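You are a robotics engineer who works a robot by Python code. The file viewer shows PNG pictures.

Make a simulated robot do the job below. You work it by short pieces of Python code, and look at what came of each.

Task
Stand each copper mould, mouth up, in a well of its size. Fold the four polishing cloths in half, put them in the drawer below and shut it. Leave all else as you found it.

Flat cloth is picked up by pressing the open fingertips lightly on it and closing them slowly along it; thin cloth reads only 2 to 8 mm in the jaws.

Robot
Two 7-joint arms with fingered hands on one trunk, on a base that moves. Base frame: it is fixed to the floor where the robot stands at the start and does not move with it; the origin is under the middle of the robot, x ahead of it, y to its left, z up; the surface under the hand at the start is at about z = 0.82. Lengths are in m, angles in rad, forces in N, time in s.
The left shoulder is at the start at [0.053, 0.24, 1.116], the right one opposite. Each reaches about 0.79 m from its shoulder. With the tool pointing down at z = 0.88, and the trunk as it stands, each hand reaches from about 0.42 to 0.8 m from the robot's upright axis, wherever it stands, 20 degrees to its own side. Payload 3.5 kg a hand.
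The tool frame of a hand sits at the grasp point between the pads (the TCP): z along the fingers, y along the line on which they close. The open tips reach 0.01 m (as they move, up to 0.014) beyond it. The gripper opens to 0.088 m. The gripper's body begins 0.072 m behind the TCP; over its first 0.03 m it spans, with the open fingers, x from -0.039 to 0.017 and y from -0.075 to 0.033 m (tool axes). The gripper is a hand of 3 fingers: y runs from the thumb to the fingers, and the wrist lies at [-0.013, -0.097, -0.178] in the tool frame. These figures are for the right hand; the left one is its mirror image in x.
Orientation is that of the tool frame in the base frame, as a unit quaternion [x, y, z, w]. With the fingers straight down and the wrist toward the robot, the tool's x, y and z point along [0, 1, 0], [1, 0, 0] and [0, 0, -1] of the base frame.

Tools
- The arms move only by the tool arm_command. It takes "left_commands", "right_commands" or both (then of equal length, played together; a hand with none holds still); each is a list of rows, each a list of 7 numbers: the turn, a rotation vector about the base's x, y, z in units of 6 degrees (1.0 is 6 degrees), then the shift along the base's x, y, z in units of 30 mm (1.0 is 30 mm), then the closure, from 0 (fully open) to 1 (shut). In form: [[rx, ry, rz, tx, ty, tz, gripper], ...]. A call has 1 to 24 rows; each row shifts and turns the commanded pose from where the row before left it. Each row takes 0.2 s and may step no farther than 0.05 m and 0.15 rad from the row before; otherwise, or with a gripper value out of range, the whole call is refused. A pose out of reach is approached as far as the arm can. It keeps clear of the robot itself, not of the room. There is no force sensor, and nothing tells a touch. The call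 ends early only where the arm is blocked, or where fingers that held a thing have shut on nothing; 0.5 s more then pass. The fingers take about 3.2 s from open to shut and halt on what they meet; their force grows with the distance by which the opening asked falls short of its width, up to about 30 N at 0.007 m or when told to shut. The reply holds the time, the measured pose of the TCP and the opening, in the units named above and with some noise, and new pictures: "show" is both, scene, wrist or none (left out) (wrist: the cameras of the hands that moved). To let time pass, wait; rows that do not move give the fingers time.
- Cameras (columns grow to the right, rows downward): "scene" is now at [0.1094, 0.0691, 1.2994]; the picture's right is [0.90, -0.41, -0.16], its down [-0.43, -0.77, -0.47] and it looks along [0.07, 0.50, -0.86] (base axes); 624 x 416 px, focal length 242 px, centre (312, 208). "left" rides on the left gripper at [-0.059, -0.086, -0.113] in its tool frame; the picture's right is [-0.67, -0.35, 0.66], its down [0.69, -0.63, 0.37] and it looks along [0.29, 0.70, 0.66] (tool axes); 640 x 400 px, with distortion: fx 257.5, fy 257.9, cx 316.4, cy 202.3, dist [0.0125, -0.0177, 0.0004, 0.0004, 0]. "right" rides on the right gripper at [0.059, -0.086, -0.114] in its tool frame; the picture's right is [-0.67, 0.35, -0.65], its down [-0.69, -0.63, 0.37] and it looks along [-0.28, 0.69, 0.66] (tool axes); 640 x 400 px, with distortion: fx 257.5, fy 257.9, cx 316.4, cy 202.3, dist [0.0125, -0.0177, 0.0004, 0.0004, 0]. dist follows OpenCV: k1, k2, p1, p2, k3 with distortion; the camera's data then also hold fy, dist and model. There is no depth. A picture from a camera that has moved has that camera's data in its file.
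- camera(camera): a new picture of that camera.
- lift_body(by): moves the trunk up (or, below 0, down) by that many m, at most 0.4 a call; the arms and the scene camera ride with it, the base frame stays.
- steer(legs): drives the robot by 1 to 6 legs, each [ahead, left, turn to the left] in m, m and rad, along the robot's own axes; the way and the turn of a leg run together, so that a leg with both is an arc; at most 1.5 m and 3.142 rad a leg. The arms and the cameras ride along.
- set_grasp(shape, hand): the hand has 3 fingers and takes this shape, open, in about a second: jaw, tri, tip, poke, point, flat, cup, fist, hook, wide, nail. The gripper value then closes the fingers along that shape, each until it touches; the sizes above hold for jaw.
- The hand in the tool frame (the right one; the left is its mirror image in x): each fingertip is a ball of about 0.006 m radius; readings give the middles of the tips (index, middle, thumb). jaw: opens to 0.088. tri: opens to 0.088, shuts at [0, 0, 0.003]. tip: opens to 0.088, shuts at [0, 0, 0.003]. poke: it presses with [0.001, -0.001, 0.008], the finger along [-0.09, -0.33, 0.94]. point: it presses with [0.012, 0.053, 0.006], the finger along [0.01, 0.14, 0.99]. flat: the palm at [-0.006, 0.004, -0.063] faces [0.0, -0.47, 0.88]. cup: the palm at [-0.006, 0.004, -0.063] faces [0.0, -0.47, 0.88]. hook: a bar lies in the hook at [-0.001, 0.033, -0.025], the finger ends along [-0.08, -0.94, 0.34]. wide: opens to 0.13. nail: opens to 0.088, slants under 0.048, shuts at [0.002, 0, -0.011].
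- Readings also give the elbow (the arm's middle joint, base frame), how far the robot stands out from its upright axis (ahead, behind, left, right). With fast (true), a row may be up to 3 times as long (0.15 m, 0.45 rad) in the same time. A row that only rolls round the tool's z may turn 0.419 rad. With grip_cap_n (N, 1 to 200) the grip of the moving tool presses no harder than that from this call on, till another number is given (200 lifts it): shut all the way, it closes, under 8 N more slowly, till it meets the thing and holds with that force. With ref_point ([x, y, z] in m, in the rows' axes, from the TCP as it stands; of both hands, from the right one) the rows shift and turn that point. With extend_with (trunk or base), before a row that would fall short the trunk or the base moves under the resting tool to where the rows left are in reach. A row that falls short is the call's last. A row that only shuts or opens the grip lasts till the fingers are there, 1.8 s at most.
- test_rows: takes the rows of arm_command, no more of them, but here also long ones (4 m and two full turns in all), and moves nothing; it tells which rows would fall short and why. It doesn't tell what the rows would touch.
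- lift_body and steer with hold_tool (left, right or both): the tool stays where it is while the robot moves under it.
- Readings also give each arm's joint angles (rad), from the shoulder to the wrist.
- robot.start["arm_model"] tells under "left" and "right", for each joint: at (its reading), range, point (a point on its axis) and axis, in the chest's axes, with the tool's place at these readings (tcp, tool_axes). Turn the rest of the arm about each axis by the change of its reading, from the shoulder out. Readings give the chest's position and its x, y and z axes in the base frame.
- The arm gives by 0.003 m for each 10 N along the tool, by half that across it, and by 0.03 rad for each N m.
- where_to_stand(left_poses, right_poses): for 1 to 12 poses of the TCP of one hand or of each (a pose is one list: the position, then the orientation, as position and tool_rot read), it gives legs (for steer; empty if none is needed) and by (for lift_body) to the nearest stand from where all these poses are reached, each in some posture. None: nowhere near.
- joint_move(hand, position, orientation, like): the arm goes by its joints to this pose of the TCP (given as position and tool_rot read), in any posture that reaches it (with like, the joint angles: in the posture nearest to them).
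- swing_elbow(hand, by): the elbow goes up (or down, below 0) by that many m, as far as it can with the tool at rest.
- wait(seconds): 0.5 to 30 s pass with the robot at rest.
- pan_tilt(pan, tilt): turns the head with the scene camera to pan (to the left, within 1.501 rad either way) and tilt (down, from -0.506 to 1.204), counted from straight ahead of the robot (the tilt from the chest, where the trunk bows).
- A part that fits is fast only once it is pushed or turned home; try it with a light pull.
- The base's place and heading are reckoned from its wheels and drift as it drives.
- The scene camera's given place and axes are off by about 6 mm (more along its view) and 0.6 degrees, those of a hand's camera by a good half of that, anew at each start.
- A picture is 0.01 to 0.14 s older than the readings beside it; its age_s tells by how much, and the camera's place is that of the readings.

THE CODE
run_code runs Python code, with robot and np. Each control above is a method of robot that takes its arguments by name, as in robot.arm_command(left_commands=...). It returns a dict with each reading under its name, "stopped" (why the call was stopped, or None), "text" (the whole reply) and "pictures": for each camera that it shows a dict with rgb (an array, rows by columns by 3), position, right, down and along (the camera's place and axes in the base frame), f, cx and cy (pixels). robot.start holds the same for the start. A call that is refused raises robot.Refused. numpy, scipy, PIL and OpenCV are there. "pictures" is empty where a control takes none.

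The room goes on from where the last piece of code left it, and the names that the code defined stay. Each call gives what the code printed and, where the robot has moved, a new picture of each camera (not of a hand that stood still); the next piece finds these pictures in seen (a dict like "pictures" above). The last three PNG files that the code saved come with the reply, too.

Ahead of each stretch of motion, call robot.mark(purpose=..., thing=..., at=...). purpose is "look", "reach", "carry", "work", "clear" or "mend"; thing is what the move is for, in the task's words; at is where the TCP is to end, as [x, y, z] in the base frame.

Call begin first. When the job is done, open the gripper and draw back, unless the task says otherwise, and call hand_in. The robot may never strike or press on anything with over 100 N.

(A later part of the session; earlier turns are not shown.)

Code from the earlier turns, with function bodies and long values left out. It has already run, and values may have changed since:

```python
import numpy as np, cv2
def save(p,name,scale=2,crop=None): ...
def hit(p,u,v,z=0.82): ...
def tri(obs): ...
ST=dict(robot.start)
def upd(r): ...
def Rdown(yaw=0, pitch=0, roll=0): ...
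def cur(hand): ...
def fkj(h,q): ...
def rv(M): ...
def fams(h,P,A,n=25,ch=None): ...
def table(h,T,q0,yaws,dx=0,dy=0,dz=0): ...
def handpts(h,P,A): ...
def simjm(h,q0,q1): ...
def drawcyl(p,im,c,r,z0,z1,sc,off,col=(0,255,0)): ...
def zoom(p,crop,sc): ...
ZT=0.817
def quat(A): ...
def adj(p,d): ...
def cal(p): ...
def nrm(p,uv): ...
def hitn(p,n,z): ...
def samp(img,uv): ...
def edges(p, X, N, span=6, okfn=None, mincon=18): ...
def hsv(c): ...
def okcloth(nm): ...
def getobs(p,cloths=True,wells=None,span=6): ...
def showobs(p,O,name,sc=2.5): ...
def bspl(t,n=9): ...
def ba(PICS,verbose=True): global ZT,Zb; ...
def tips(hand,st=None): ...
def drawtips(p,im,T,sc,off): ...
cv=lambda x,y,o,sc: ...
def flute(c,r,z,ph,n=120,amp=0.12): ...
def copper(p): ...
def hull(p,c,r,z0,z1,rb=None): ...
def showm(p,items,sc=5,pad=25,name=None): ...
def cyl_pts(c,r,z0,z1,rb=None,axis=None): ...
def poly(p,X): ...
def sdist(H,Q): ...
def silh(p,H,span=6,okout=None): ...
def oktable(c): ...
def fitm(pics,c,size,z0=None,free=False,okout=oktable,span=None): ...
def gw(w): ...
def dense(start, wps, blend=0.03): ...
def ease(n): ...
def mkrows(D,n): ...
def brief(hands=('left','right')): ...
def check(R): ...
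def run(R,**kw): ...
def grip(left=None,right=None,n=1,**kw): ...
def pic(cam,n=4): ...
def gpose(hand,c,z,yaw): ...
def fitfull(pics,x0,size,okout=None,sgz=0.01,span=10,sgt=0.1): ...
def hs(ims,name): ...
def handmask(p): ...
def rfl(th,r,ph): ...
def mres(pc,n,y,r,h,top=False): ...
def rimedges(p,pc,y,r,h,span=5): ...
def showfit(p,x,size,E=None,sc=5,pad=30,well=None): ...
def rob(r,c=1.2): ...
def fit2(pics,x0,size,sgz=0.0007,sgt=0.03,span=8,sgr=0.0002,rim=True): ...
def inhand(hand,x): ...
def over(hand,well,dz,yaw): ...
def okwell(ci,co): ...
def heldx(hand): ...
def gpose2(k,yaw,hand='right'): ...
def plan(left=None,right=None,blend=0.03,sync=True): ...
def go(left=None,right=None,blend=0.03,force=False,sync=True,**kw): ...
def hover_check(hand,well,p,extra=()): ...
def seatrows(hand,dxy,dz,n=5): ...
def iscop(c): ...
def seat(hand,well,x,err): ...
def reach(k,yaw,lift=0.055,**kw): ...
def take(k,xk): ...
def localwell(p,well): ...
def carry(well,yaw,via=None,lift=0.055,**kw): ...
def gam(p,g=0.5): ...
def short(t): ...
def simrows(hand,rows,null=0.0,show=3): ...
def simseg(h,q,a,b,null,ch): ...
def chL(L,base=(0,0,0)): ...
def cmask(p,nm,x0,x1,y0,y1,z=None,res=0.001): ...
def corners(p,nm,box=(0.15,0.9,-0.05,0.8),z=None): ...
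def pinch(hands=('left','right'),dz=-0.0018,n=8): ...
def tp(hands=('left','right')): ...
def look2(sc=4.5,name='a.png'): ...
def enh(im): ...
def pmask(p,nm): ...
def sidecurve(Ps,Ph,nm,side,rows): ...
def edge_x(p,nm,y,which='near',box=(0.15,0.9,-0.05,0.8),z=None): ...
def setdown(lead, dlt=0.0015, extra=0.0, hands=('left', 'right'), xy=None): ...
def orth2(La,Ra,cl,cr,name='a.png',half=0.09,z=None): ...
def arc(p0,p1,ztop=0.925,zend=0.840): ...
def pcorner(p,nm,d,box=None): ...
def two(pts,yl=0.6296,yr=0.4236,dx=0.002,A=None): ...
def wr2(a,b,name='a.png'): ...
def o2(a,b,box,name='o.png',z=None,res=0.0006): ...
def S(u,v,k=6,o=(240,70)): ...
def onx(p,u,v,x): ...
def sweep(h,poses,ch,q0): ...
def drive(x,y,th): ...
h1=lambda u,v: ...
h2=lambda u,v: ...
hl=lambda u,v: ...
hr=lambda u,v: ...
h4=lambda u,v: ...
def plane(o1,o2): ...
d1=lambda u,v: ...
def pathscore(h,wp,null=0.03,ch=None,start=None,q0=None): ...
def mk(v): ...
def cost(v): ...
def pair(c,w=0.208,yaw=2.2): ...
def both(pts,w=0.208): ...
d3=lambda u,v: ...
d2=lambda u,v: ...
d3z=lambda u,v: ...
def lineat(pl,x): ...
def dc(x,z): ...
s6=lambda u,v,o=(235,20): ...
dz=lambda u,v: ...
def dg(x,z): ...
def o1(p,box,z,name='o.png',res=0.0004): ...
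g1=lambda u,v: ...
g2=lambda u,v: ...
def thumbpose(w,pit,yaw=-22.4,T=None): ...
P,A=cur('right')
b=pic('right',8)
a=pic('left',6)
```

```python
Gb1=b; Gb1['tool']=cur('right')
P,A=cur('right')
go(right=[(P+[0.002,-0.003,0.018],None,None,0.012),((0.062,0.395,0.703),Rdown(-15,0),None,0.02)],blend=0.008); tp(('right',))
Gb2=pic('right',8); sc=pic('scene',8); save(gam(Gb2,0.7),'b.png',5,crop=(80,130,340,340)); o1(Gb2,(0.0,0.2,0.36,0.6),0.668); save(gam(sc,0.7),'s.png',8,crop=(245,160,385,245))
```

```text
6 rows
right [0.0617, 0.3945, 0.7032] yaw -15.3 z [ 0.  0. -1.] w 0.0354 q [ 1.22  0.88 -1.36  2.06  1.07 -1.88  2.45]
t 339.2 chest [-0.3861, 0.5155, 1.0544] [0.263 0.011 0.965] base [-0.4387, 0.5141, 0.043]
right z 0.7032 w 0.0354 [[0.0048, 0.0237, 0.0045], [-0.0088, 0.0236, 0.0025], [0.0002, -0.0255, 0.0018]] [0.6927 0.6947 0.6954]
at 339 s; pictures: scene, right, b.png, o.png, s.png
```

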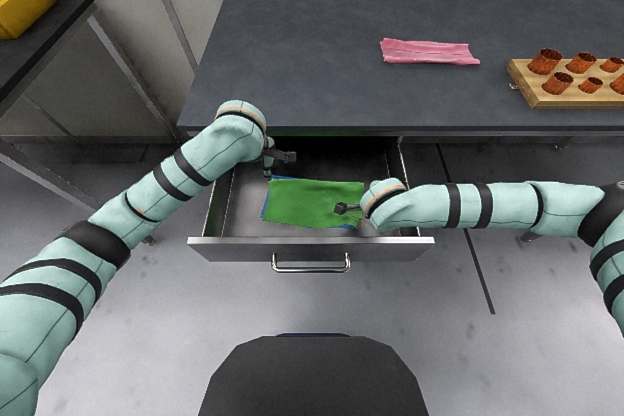

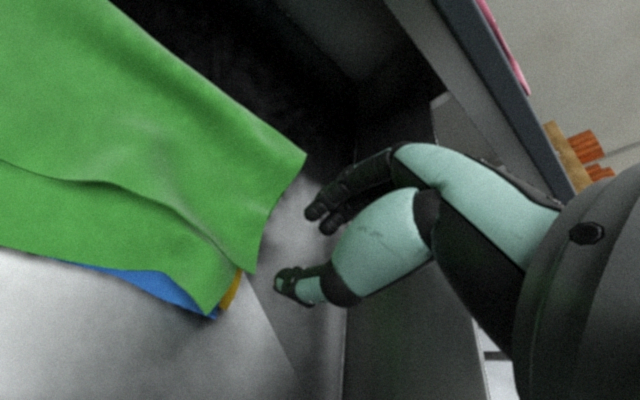

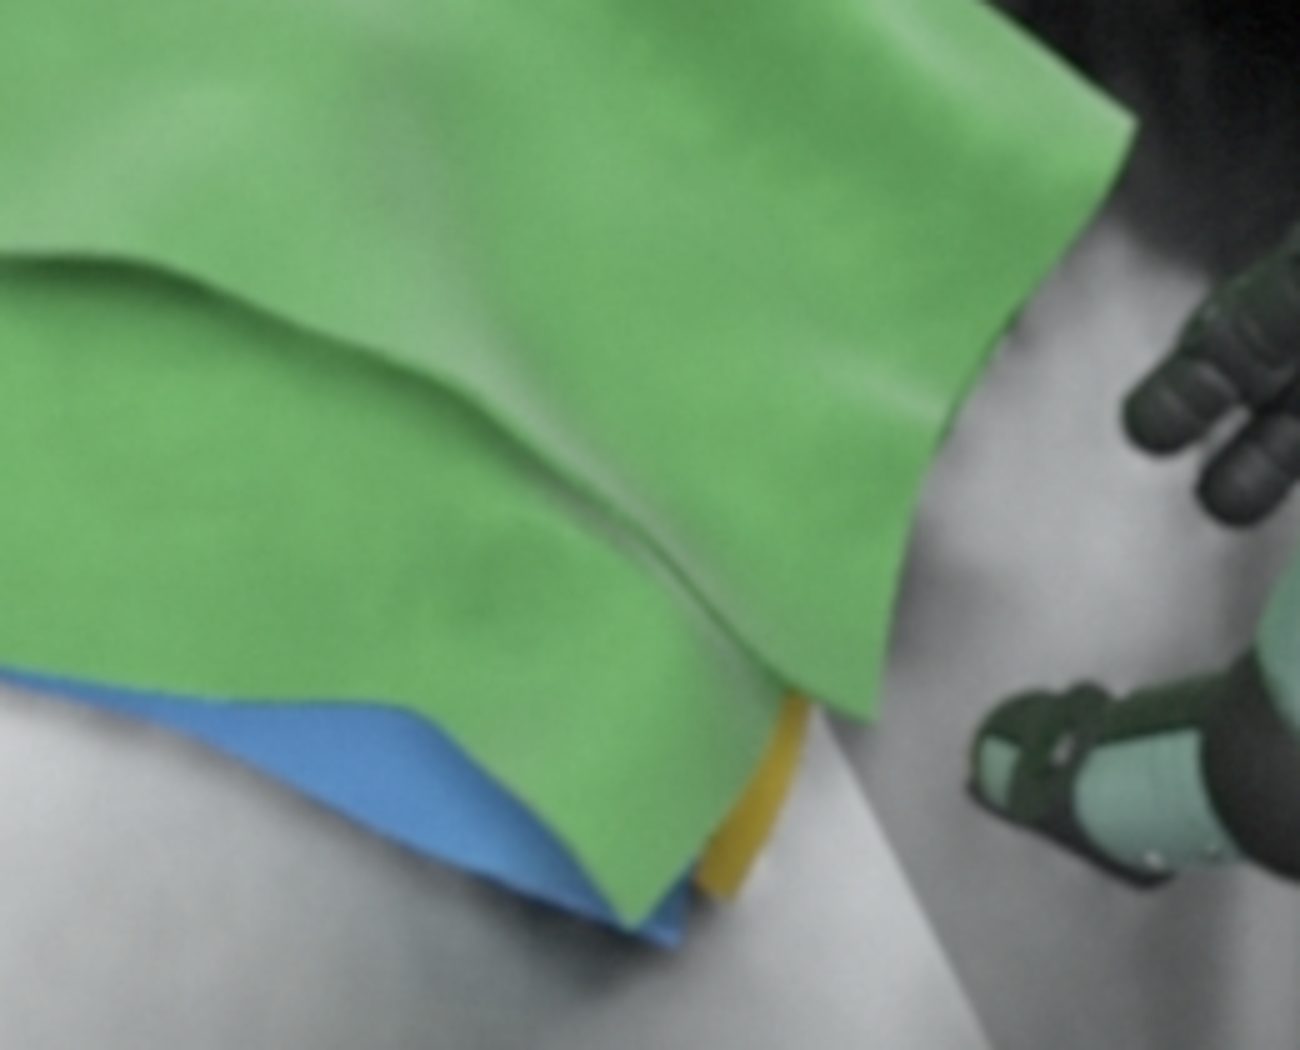

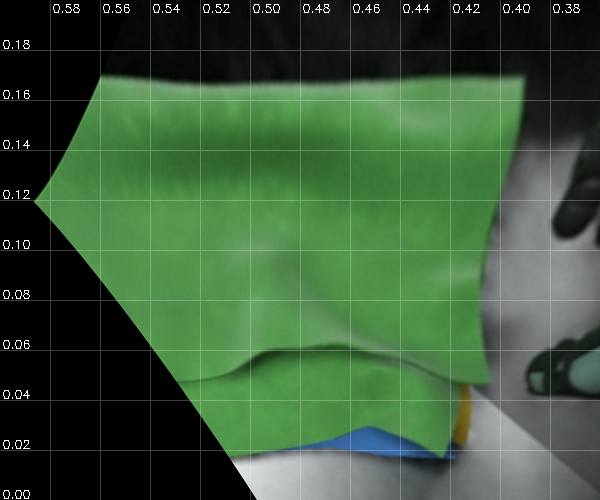

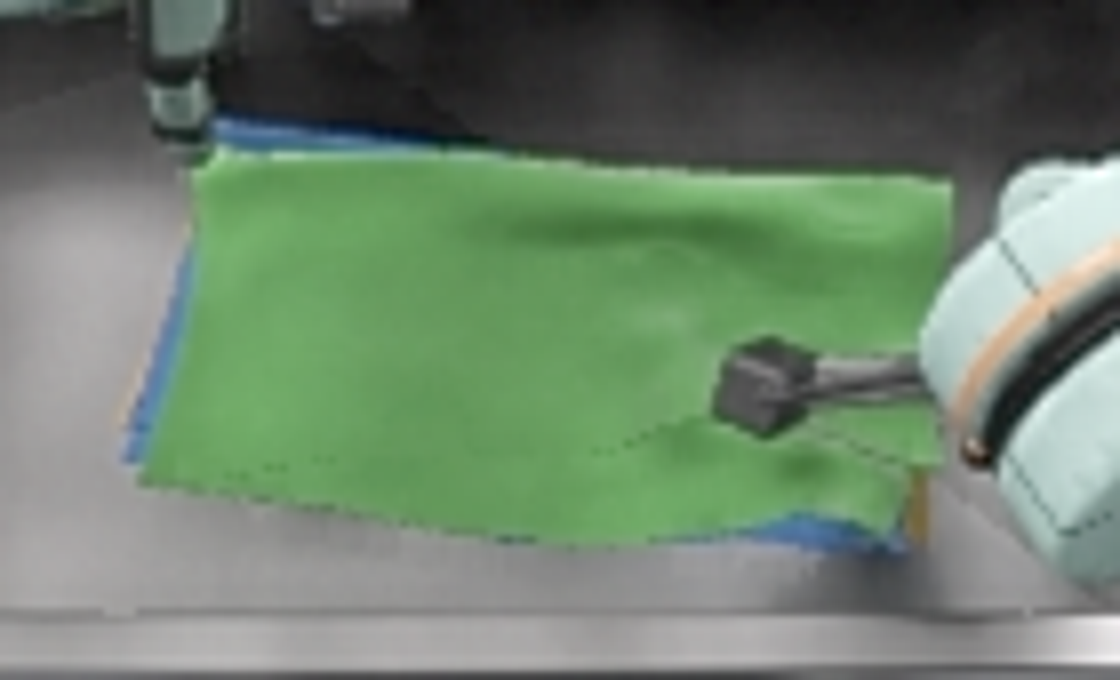

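```python
g1=lambda u,v:(cal(Gb1),*S(u,v,6,(180,170))); g2=lambda u,v:(cal(Gb2),*S(u,v,5,(80,130))); gs=lambda u,v:(cal(sc),*S(u,v,8,(245,160)))
for nm,o in (('kink L',[g1(440,298),g2(130,256)]),('kink R',[g1(680,385),g2(440,375)]),('top corner',[g2(875,725),gs(938,466)]),('lower corner',[g1(1003,935),g2(635,930)]),('lower corner s',[g2(635,930),gs(890,537)]),('notch',[g1(650,738),g2(415,708)]),('blue corner',[g1(992,945),g2(678,948)]),('yellow corner',[g2(730,900),gs(926,543)]),('fold corner',[g2(1138,120),gs(953,180)])):
    X,e=tri(o); print(nm,X.round(4),e)
al=pic('left',8); save(gam(al,0.7),'a.png',4,crop=(400,100,640,400))
# the top edge as seen by the scene camera and by the hand camera, on common planes
for z in (0.667,0.673,0.679,0.685):
    print(z,'scene',[hit(*gs(u,v),z)[:2].round(4).tolist() for u,v in ((600,452),(650,430),(700,413))],'hand',[hit(*g2(u,v),z)[:2].round(4).tolist() for u,v in ((0,254),(130,256),(280,318))])
```

```text
kink L [0.0524 0.4925 0.6838] [array([ 0. , -0.2]), array([-0.1,  0.1])]
kink R [0.0559 0.4665 0.6815] [array([ 0.1, -0.9]), array([-0.3,  1. ])]
top corner [0.0406 0.4113 0.6842] [array([-0.1,  0.1]), array([ 0., -0.])]
lower corner [0.0144 0.4282 0.6844] [array([-0. ,  0.2]), array([ 0.1, -0.3])]
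lower corner s [0.0143 0.4281 0.6859] [array([ 1.3, -0.3]), array([-0.2,  0.1])]
notch [0.0314 0.451  0.6606] [array([ 0. , -0.6]), array([-0.2,  0.6])]
blue corner [0.0154 0.4208 0.6765] [array([-0. ,  0.2]), array([ 0.1, -0.3])]
yellow corner [0.0235 0.4123 0.6633] [array([-0.1,  0.1]), array([ 0., -0.])]
fold corner [0.147  0.401  0.6871] [array([-0.2, -0.4]), array([0.1, 0.1])]
0.667 scene [[0.0493, 0.517], [0.058, 0.5009], [0.065, 0.4847]] hand [[0.0546, 0.5032], [0.0601, 0.4952], [0.0611, 0.4816]]
0.673 scene [[0.0462, 0.5171], [0.0549, 0.5012], [0.0618, 0.4851]] hand [[0.0521, 0.5019], [0.0573, 0.4942], [0.0584, 0.4812]]
0.679 scene [[0.0432, 0.5171], [0.0518, 0.5014], [0.0587, 0.4855]] hand [[0.0496, 0.5006], [0.0546, 0.4933], [0.0556, 0.4808]]
0.685 scene [[0.0402, 0.5172], [0.0487, 0.5016], [0.0555, 0.4859]] hand [[0.0471, 0.4994], [0.0519, 0.4923], [0.0529, 0.4804]]
at 339 s; pictures: a.png
```

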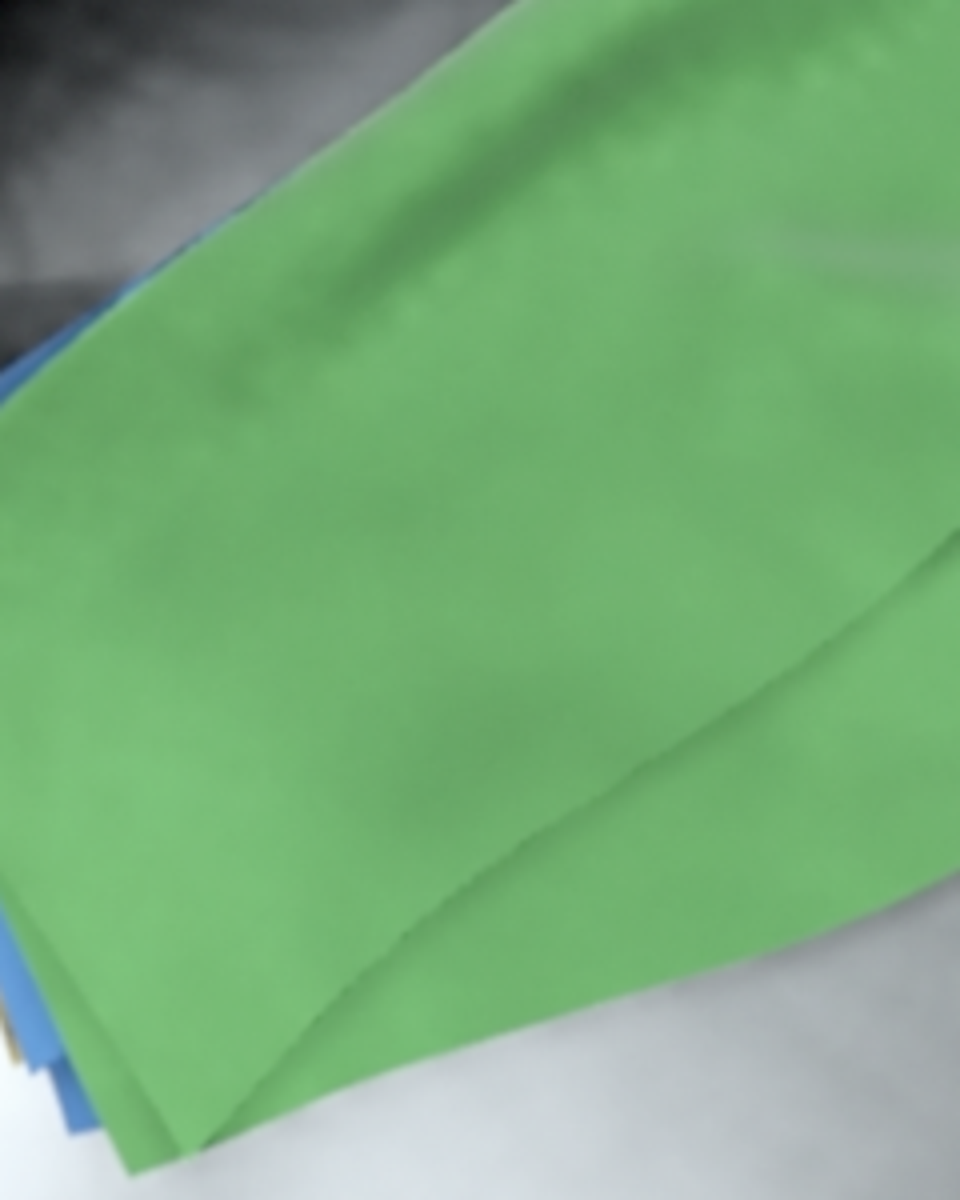

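```python
pA,BA=thumbpose(0.04,7.0,-12,np.array([0.038,0.489,0.6758])); pB,BB=thumbpose(0.04,7.0,-12,np.array([0.057,0.488,0.6758]))
print(pA,pB,(pA+BA@np.array([0.059,-0.086,-0.114])).round(3))
robot.mark(purpose='mend',thing='polishing cloth',at=pB.tolist())
go(right=[(pA+[0,-0.01,0.026],BA,gw(0.04),0.022),(pA,BA,None,0.008),(pB,BB,None,0.006)],blend=0.003); print(tips('right').round(4))
b=pic('right',6); al=pic('left',6); sc=pic('scene',4); save(gam(b,0.7),'b.png',6,crop=(190,170,400,340)); save(gam(al,0.7),'a.png',4,crop=(440,60,640,300))
```

```text
[0.063  0.4837 0.681 ] [0.082  0.4827 0.681 ] [-0.022  0.562  0.784]
12 rows
right [0.0818, 0.4838, 0.6807] yaw -11.8 z [ 0.117 -0.021 -0.993] w 0.0392 q [ 1.26  0.58 -1.43  1.81  0.93 -1.93  2.49]
t 341.9 chest [-0.3861, 0.5161, 1.0547] [0.263 0.012 0.965] base [-0.4387, 0.514, 0.043]
[[0.1089 0.4832 0.68  ]
 [0.1056 0.4689 0.6808]
 [0.0569 0.4886 0.6754]]
at 342 s; pictures: scene, right, b.png, a.png
```

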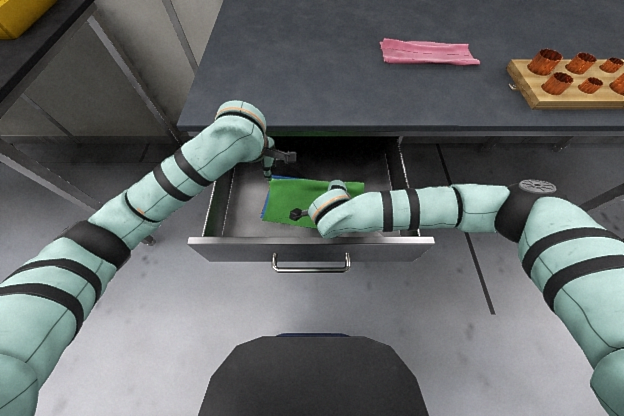

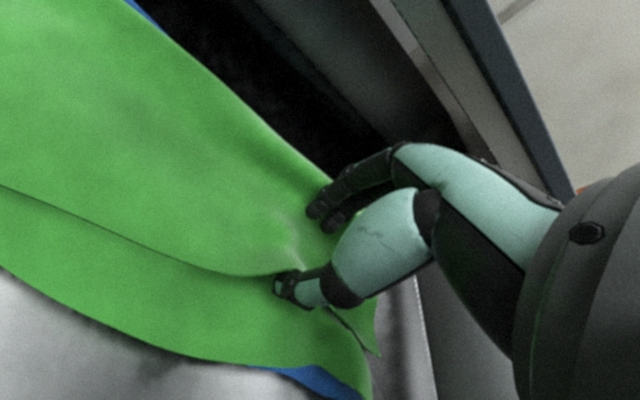

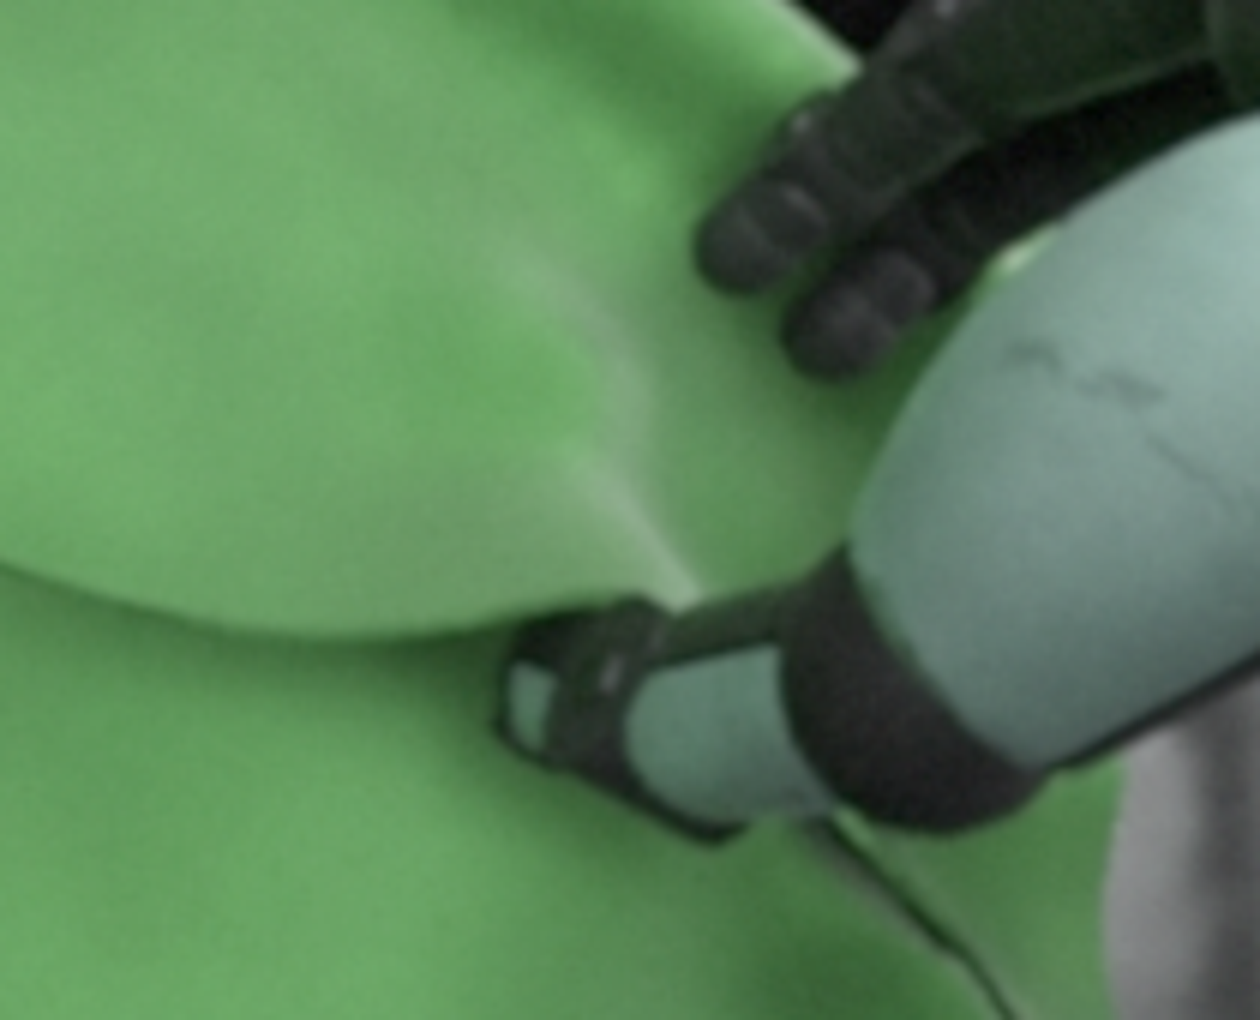

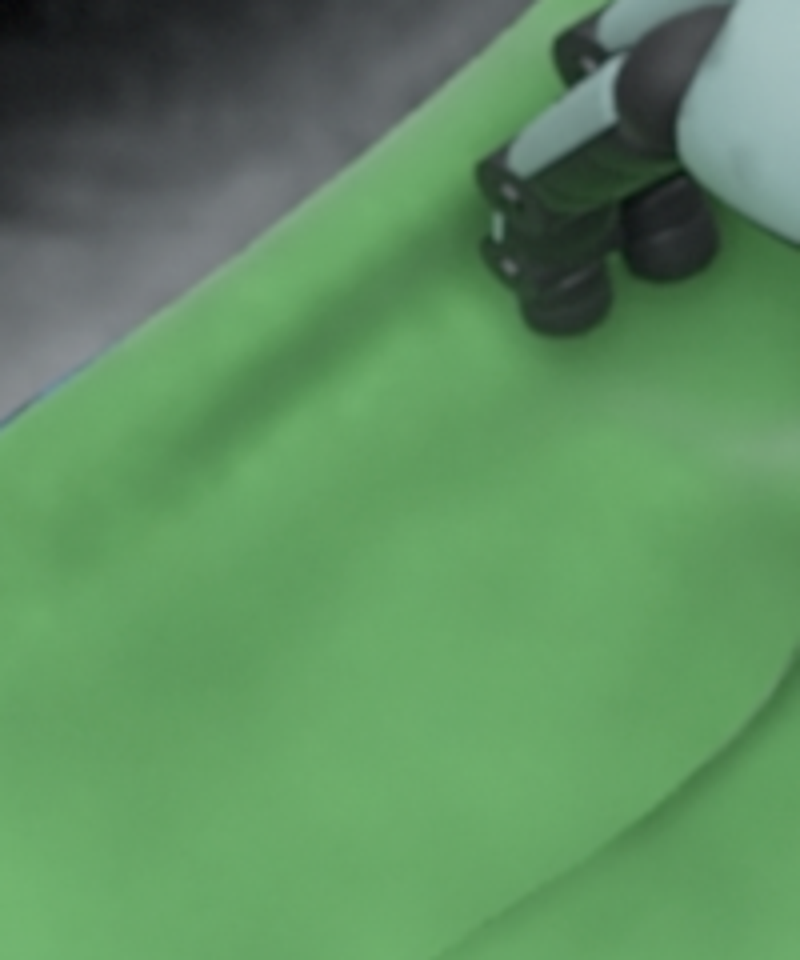

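```python
P,A=cur('right')
go(right=[((0.076,0.485,0.682),None,gw(0.024),0.002),((0.0715,0.486,0.6838),None,gw(0.013),0.002)],blend=0.001); print(tips('right').round(4),ST['right_grip_width'])
b=pic('right',4); save(gam(b,0.7),'b.png',6,crop=(190,170,400,340))
```

```text
7 rows
right [0.0718, 0.4855, 0.6846] yaw -11.8 z [ 0.118 -0.022 -0.993] w 0.009 q [ 1.26  0.57 -1.43  1.85  0.96 -1.98  2.53]
t 344.2 chest [-0.3862, 0.516, 1.0549] [0.262 0.011 0.965] base [-0.4387, 0.514, 0.043]
[[0.0794 0.4894 0.6837]
 [0.0795 0.4753 0.6832]
 [0.0671 0.4865 0.6841]] 0.009
at 345 s; pictures: scene, right, b.png
```

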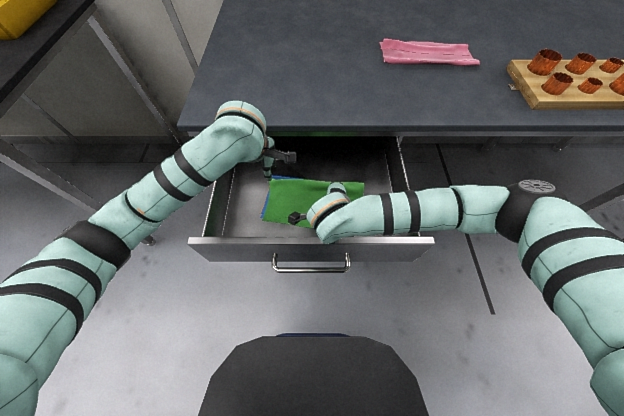

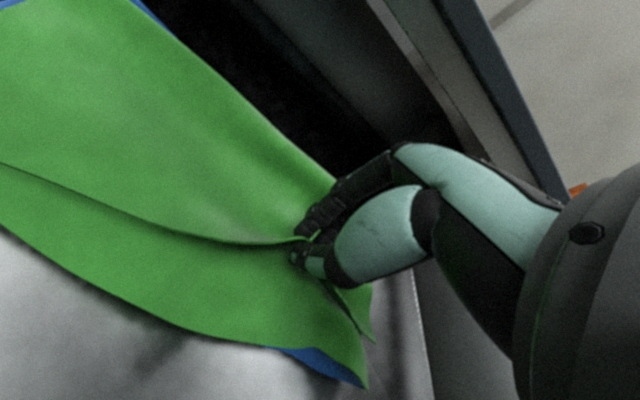

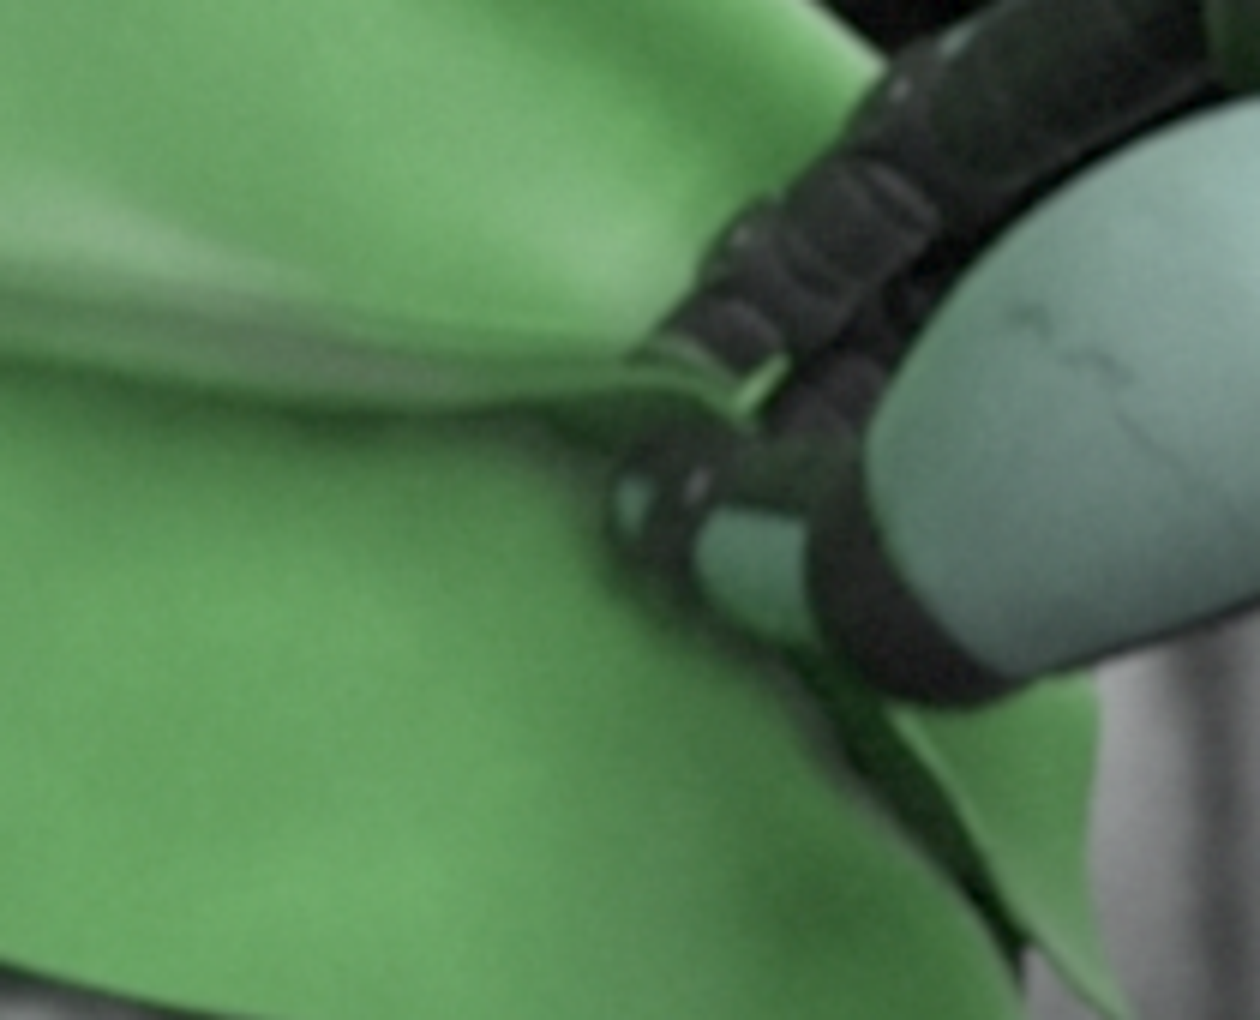

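```python
grip(right=1); print(tips('right').round(4))
def state(name='o.png'):
    global a,b,sc
    a=pic('left',4); b=pic('right',4); sc=pic('scene',4); o2(a,b,(-0.02,0.2,0.38,0.7),z=0.668,res=0.0005,name=name); save(gam(b,0.75),'b.png',2)
go(right=[((0.055,0.489,0.688),Rdown(-12,-3),None,0.005)]); state()
```

```text
right width 0.0 [[0.0058, 0.0019, 0.0028], [-0.0099, 0.001, 0.0053], [-0.0003, -0.0062, 0.0044]]
[[0.0752 0.4908 0.682 ]
 [0.0714 0.4756 0.6793]
 [0.0662 0.4865 0.6794]]
5 rows
right [0.0553, 0.4893, 0.6876] yaw -12.1 z [-0.05   0.011 -0.999] w 0.0 q [ 1.27  0.59 -1.37  1.86  1.13 -1.95  2.46]
t 347.3 chest [-0.3862, 0.5161, 1.0549] [0.262 0.012 0.965] base [-0.4387, 0.514, 0.043]
at 347 s; pictures: scene, right, o.png, b.png
```

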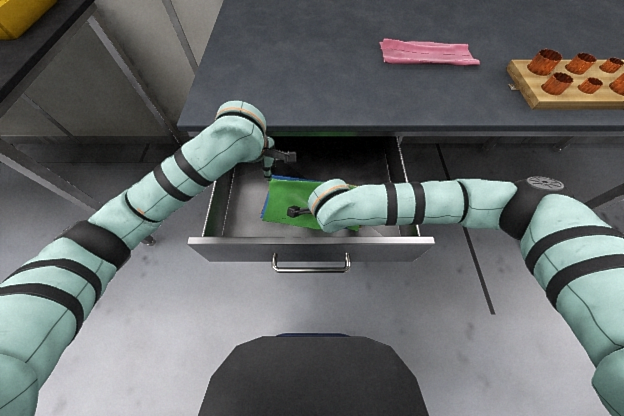

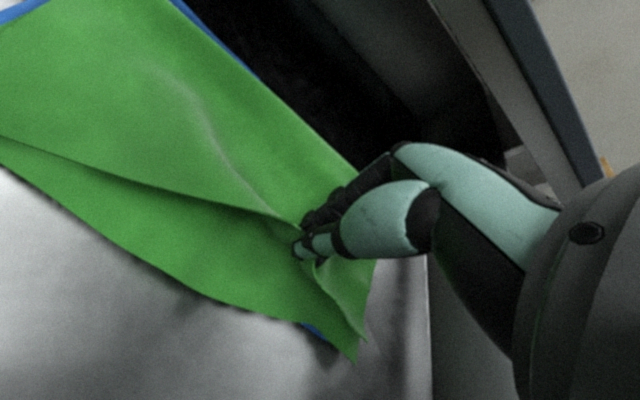

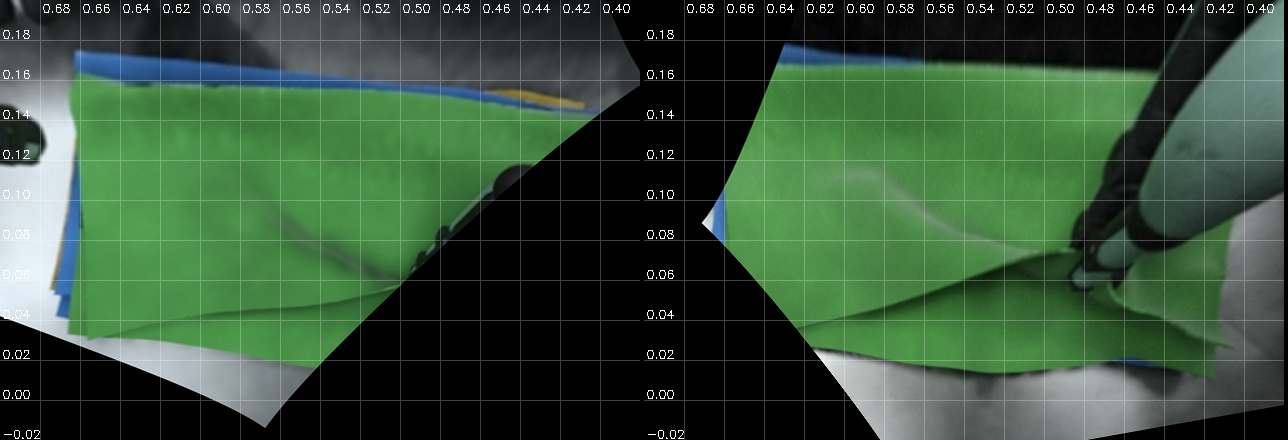

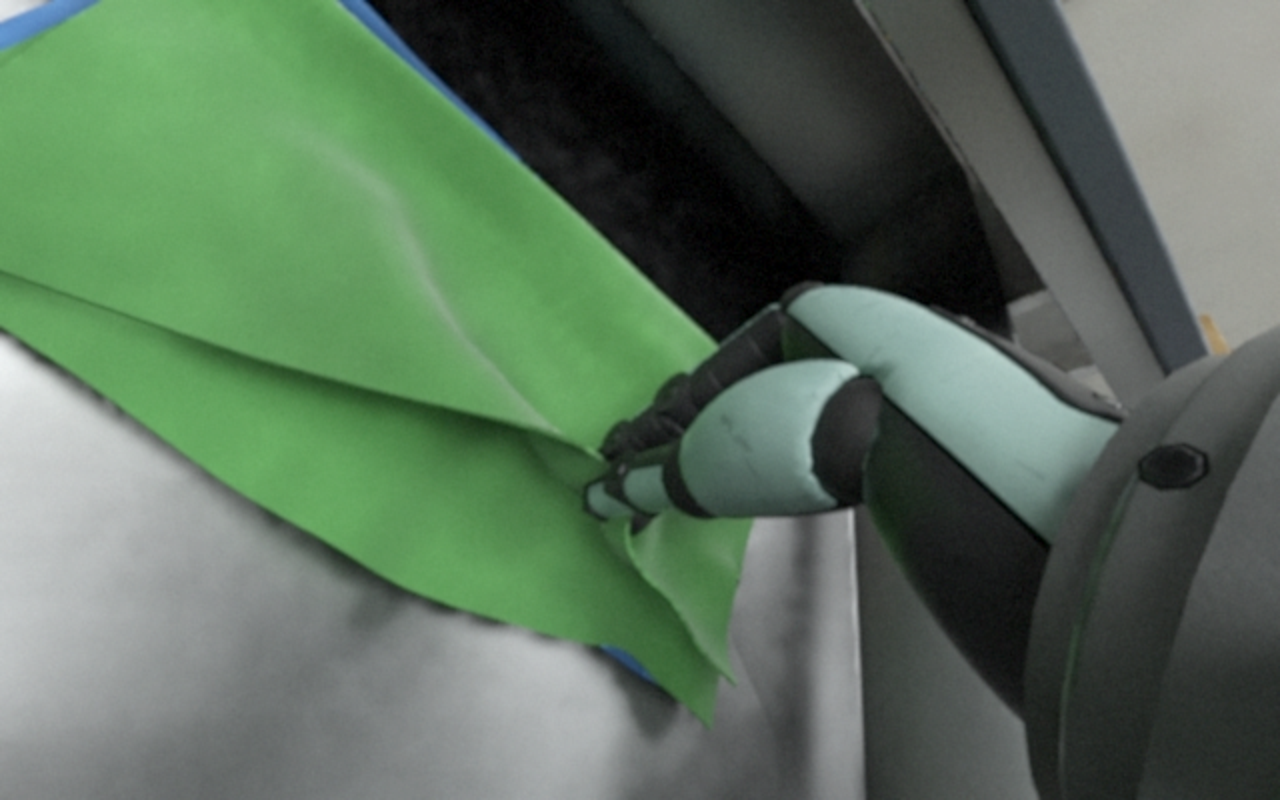

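```python
go(right=[((0.034,0.491,0.6805),Rdown(-12,-10),None,0.005)]); print(tips('right').round(4)); state()
```

```text
6 rows
right [0.0338, 0.4904, 0.6804] yaw -12.2 z [-0.169  0.032 -0.985] w 0.0 q [ 1.25  0.6  -1.34  1.87  1.23 -1.92  2.43]
t 349.0 chest [-0.3862, 0.516, 1.0549] [0.262 0.011 0.965] base [-0.4387, 0.514, 0.043]
[[0.0359 0.4961 0.676 ]
 [0.0293 0.4823 0.6779]
 [0.0315 0.4908 0.6784]]
at 350 s; pictures: scene, right, o.png, b.png
```

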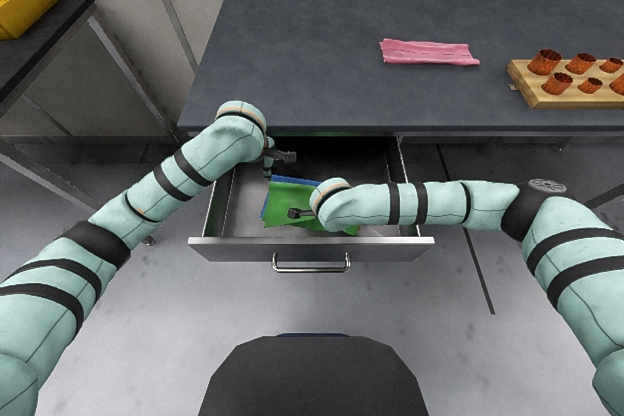

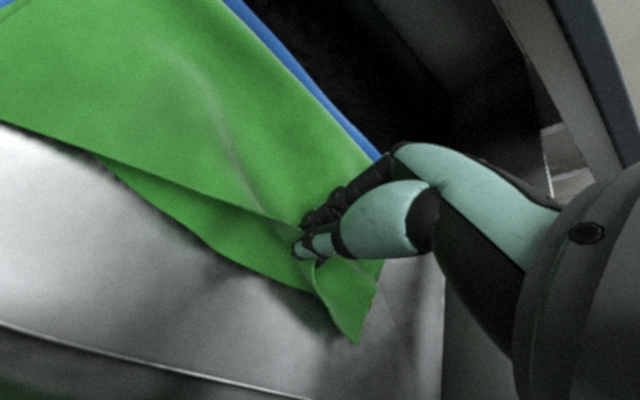

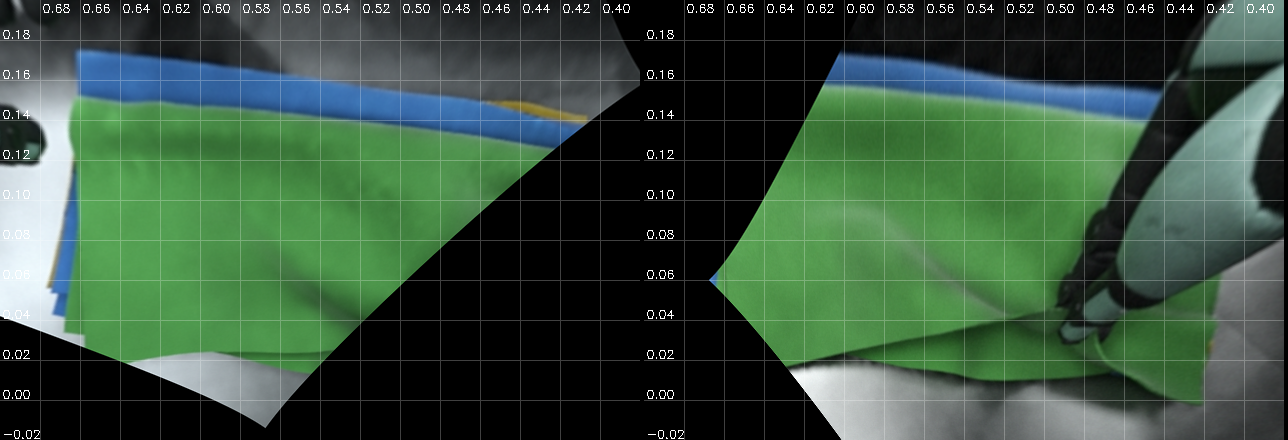

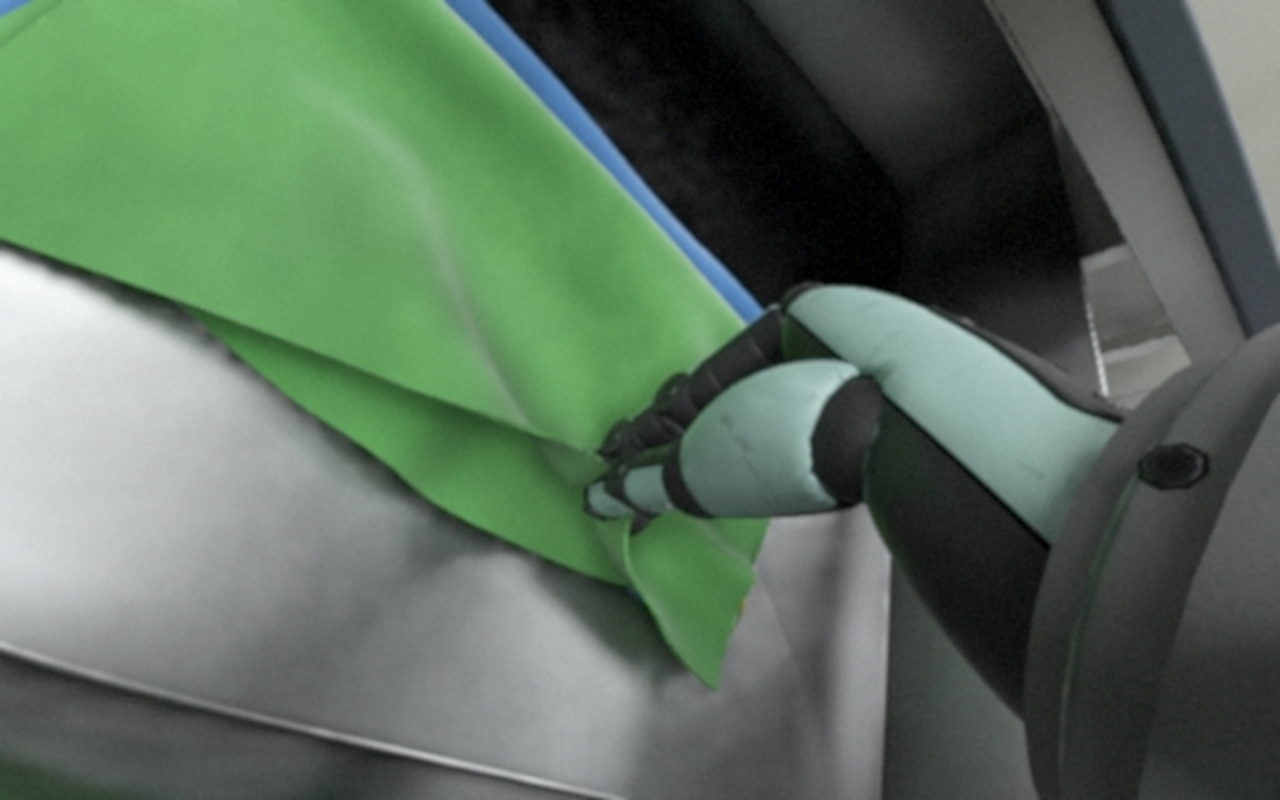

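```python
robot.mark(purpose='clear',thing='polishing cloth',at=[0.12,0.44,0.88])
go(right=[((0.031,0.491,0.683),None,gw(0.028),0.002)]); 
go(right=[((0.022,0.49,0.705),Rdown(-10,-14),gw(0.035),0.012),((0.07,0.46,0.78),Rdown(0,-8),gw(0.04),0.03),((0.12,0.44,0.88),Rdown(2.6,0),None,0.035)],left=[((0.116,0.643,0.80),Rdown(2.6,-4),gw(0.04),0.02),((0.112,0.648,0.88),Rdown(2.6,0),None,0.02)],blend=0.015)
a=pic('left',6); b=pic('right',6); sc=pic('scene',6); o2(a,b,(-0.04,0.2,0.38,0.7),z=0.670,res=0.0005); save(gam(sc,0.7),'s.png',8,crop=(245,160,385,245))
```

```text
2 rows
right [0.0308, 0.4907, 0.683] yaw -12.2 z [-0.171  0.034 -0.985] w 0.0225 q [ 1.26  0.6  -1.34  1.88  1.24 -1.93  2.44]
t 351.1 chest [-0.3862, 0.516, 1.0549] [0.262 0.011 0.965] base [-0.4387, 0.514, 0.043]
10 rows
left [0.1122, 0.6482, 0.8802] yaw 2.8 z [-0.003 -0.    -1.   ] w 0.0391 q [ 1.15  0.66 -0.58  2.    1.46 -2.32  1.86]
right [0.1204, 0.44, 0.8803] yaw 2.6 z [-0.002  0.004 -1.   ] w 0.0393 q [ 1.51  0.93 -1.07  2.    1.48 -1.86  1.95]
t 353.8 chest [-0.386, 0.5158, 1.0549] [0.263 0.011 0.965] base [-0.4387, 0.514, 0.043]
at 354 s; pictures: scene, right, left, o.png, s.png
```

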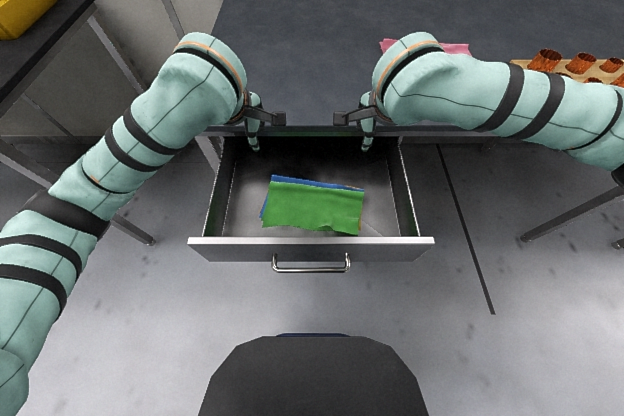

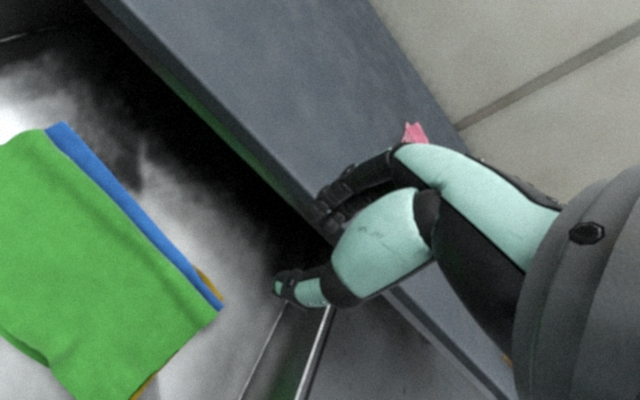

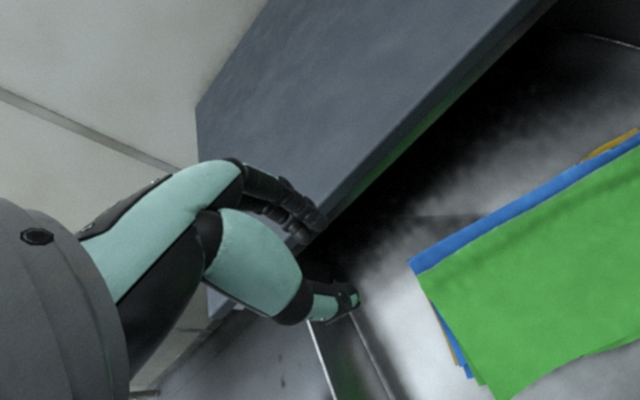

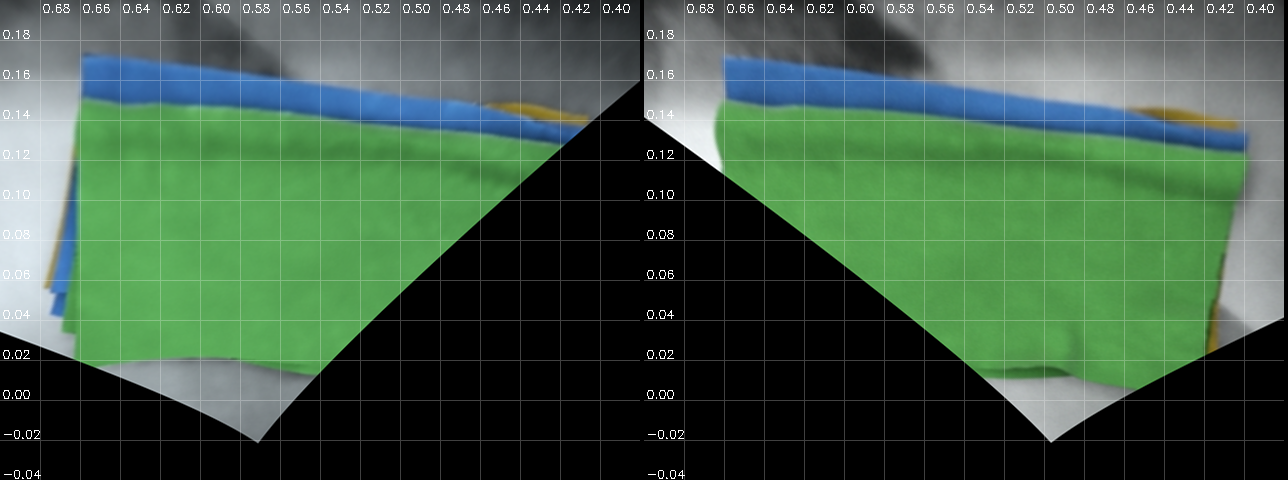

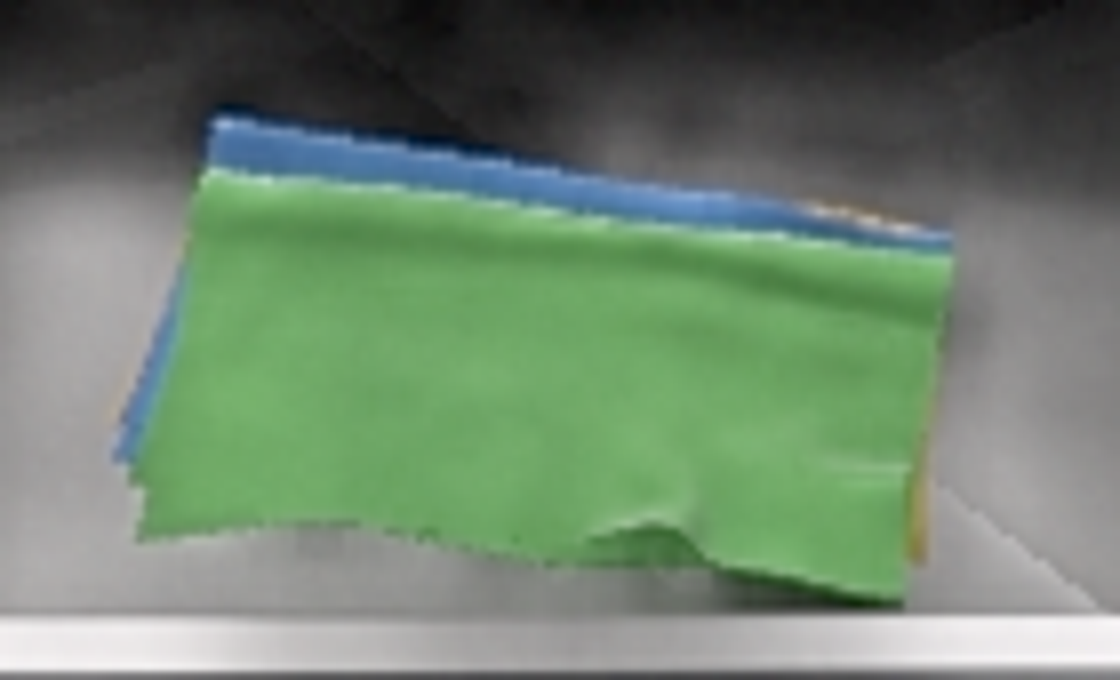

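```python
robot.mark(purpose='reach',thing='polishing cloth',at=[0.467,0.228,0.831])
drive(-0.302,0.215,0.025)
sc=pic('scene',6); a=pic('left',4); b=pic('right',4); o2(a,b,(0.40,0.62,0.04,0.40),z=ZT+0.005); save(sc,'s.png',2); print(corners(cal(sc),'pink',box=(0.4,0.65,0.04,0.42),z=ZT+0.004))
```

```text
stopped None
left [0.2488, 0.3373, 0.8797] yaw 1.9 z [ 0.003  0.003 -1.   ] w 0.0391 q [ 1.15  0.66 -0.58  2.    1.44 -2.32  1.86]
right [0.2542, 0.1298, 0.8797] yaw 1.9 z [-0.001  0.004 -1.   ] w 0.0393 q [ 1.51  0.92 -1.07  2.    1.48 -1.86  1.95]
t 356.4 chest [-0.2515, 0.2114, 1.0549] [0.263 0.007 0.965] base [-0.3045, 0.2147, 0.027]
({'NL': array([0.461, 0.362]), 'NR': array([0.461, 0.098]), 'FR': array([0.565, 0.109]), 'FL': array([0.576, 0.364])}, 0.028534999999999998)
at 356 s; pictures: scene, right, left, o.png, s.png
```

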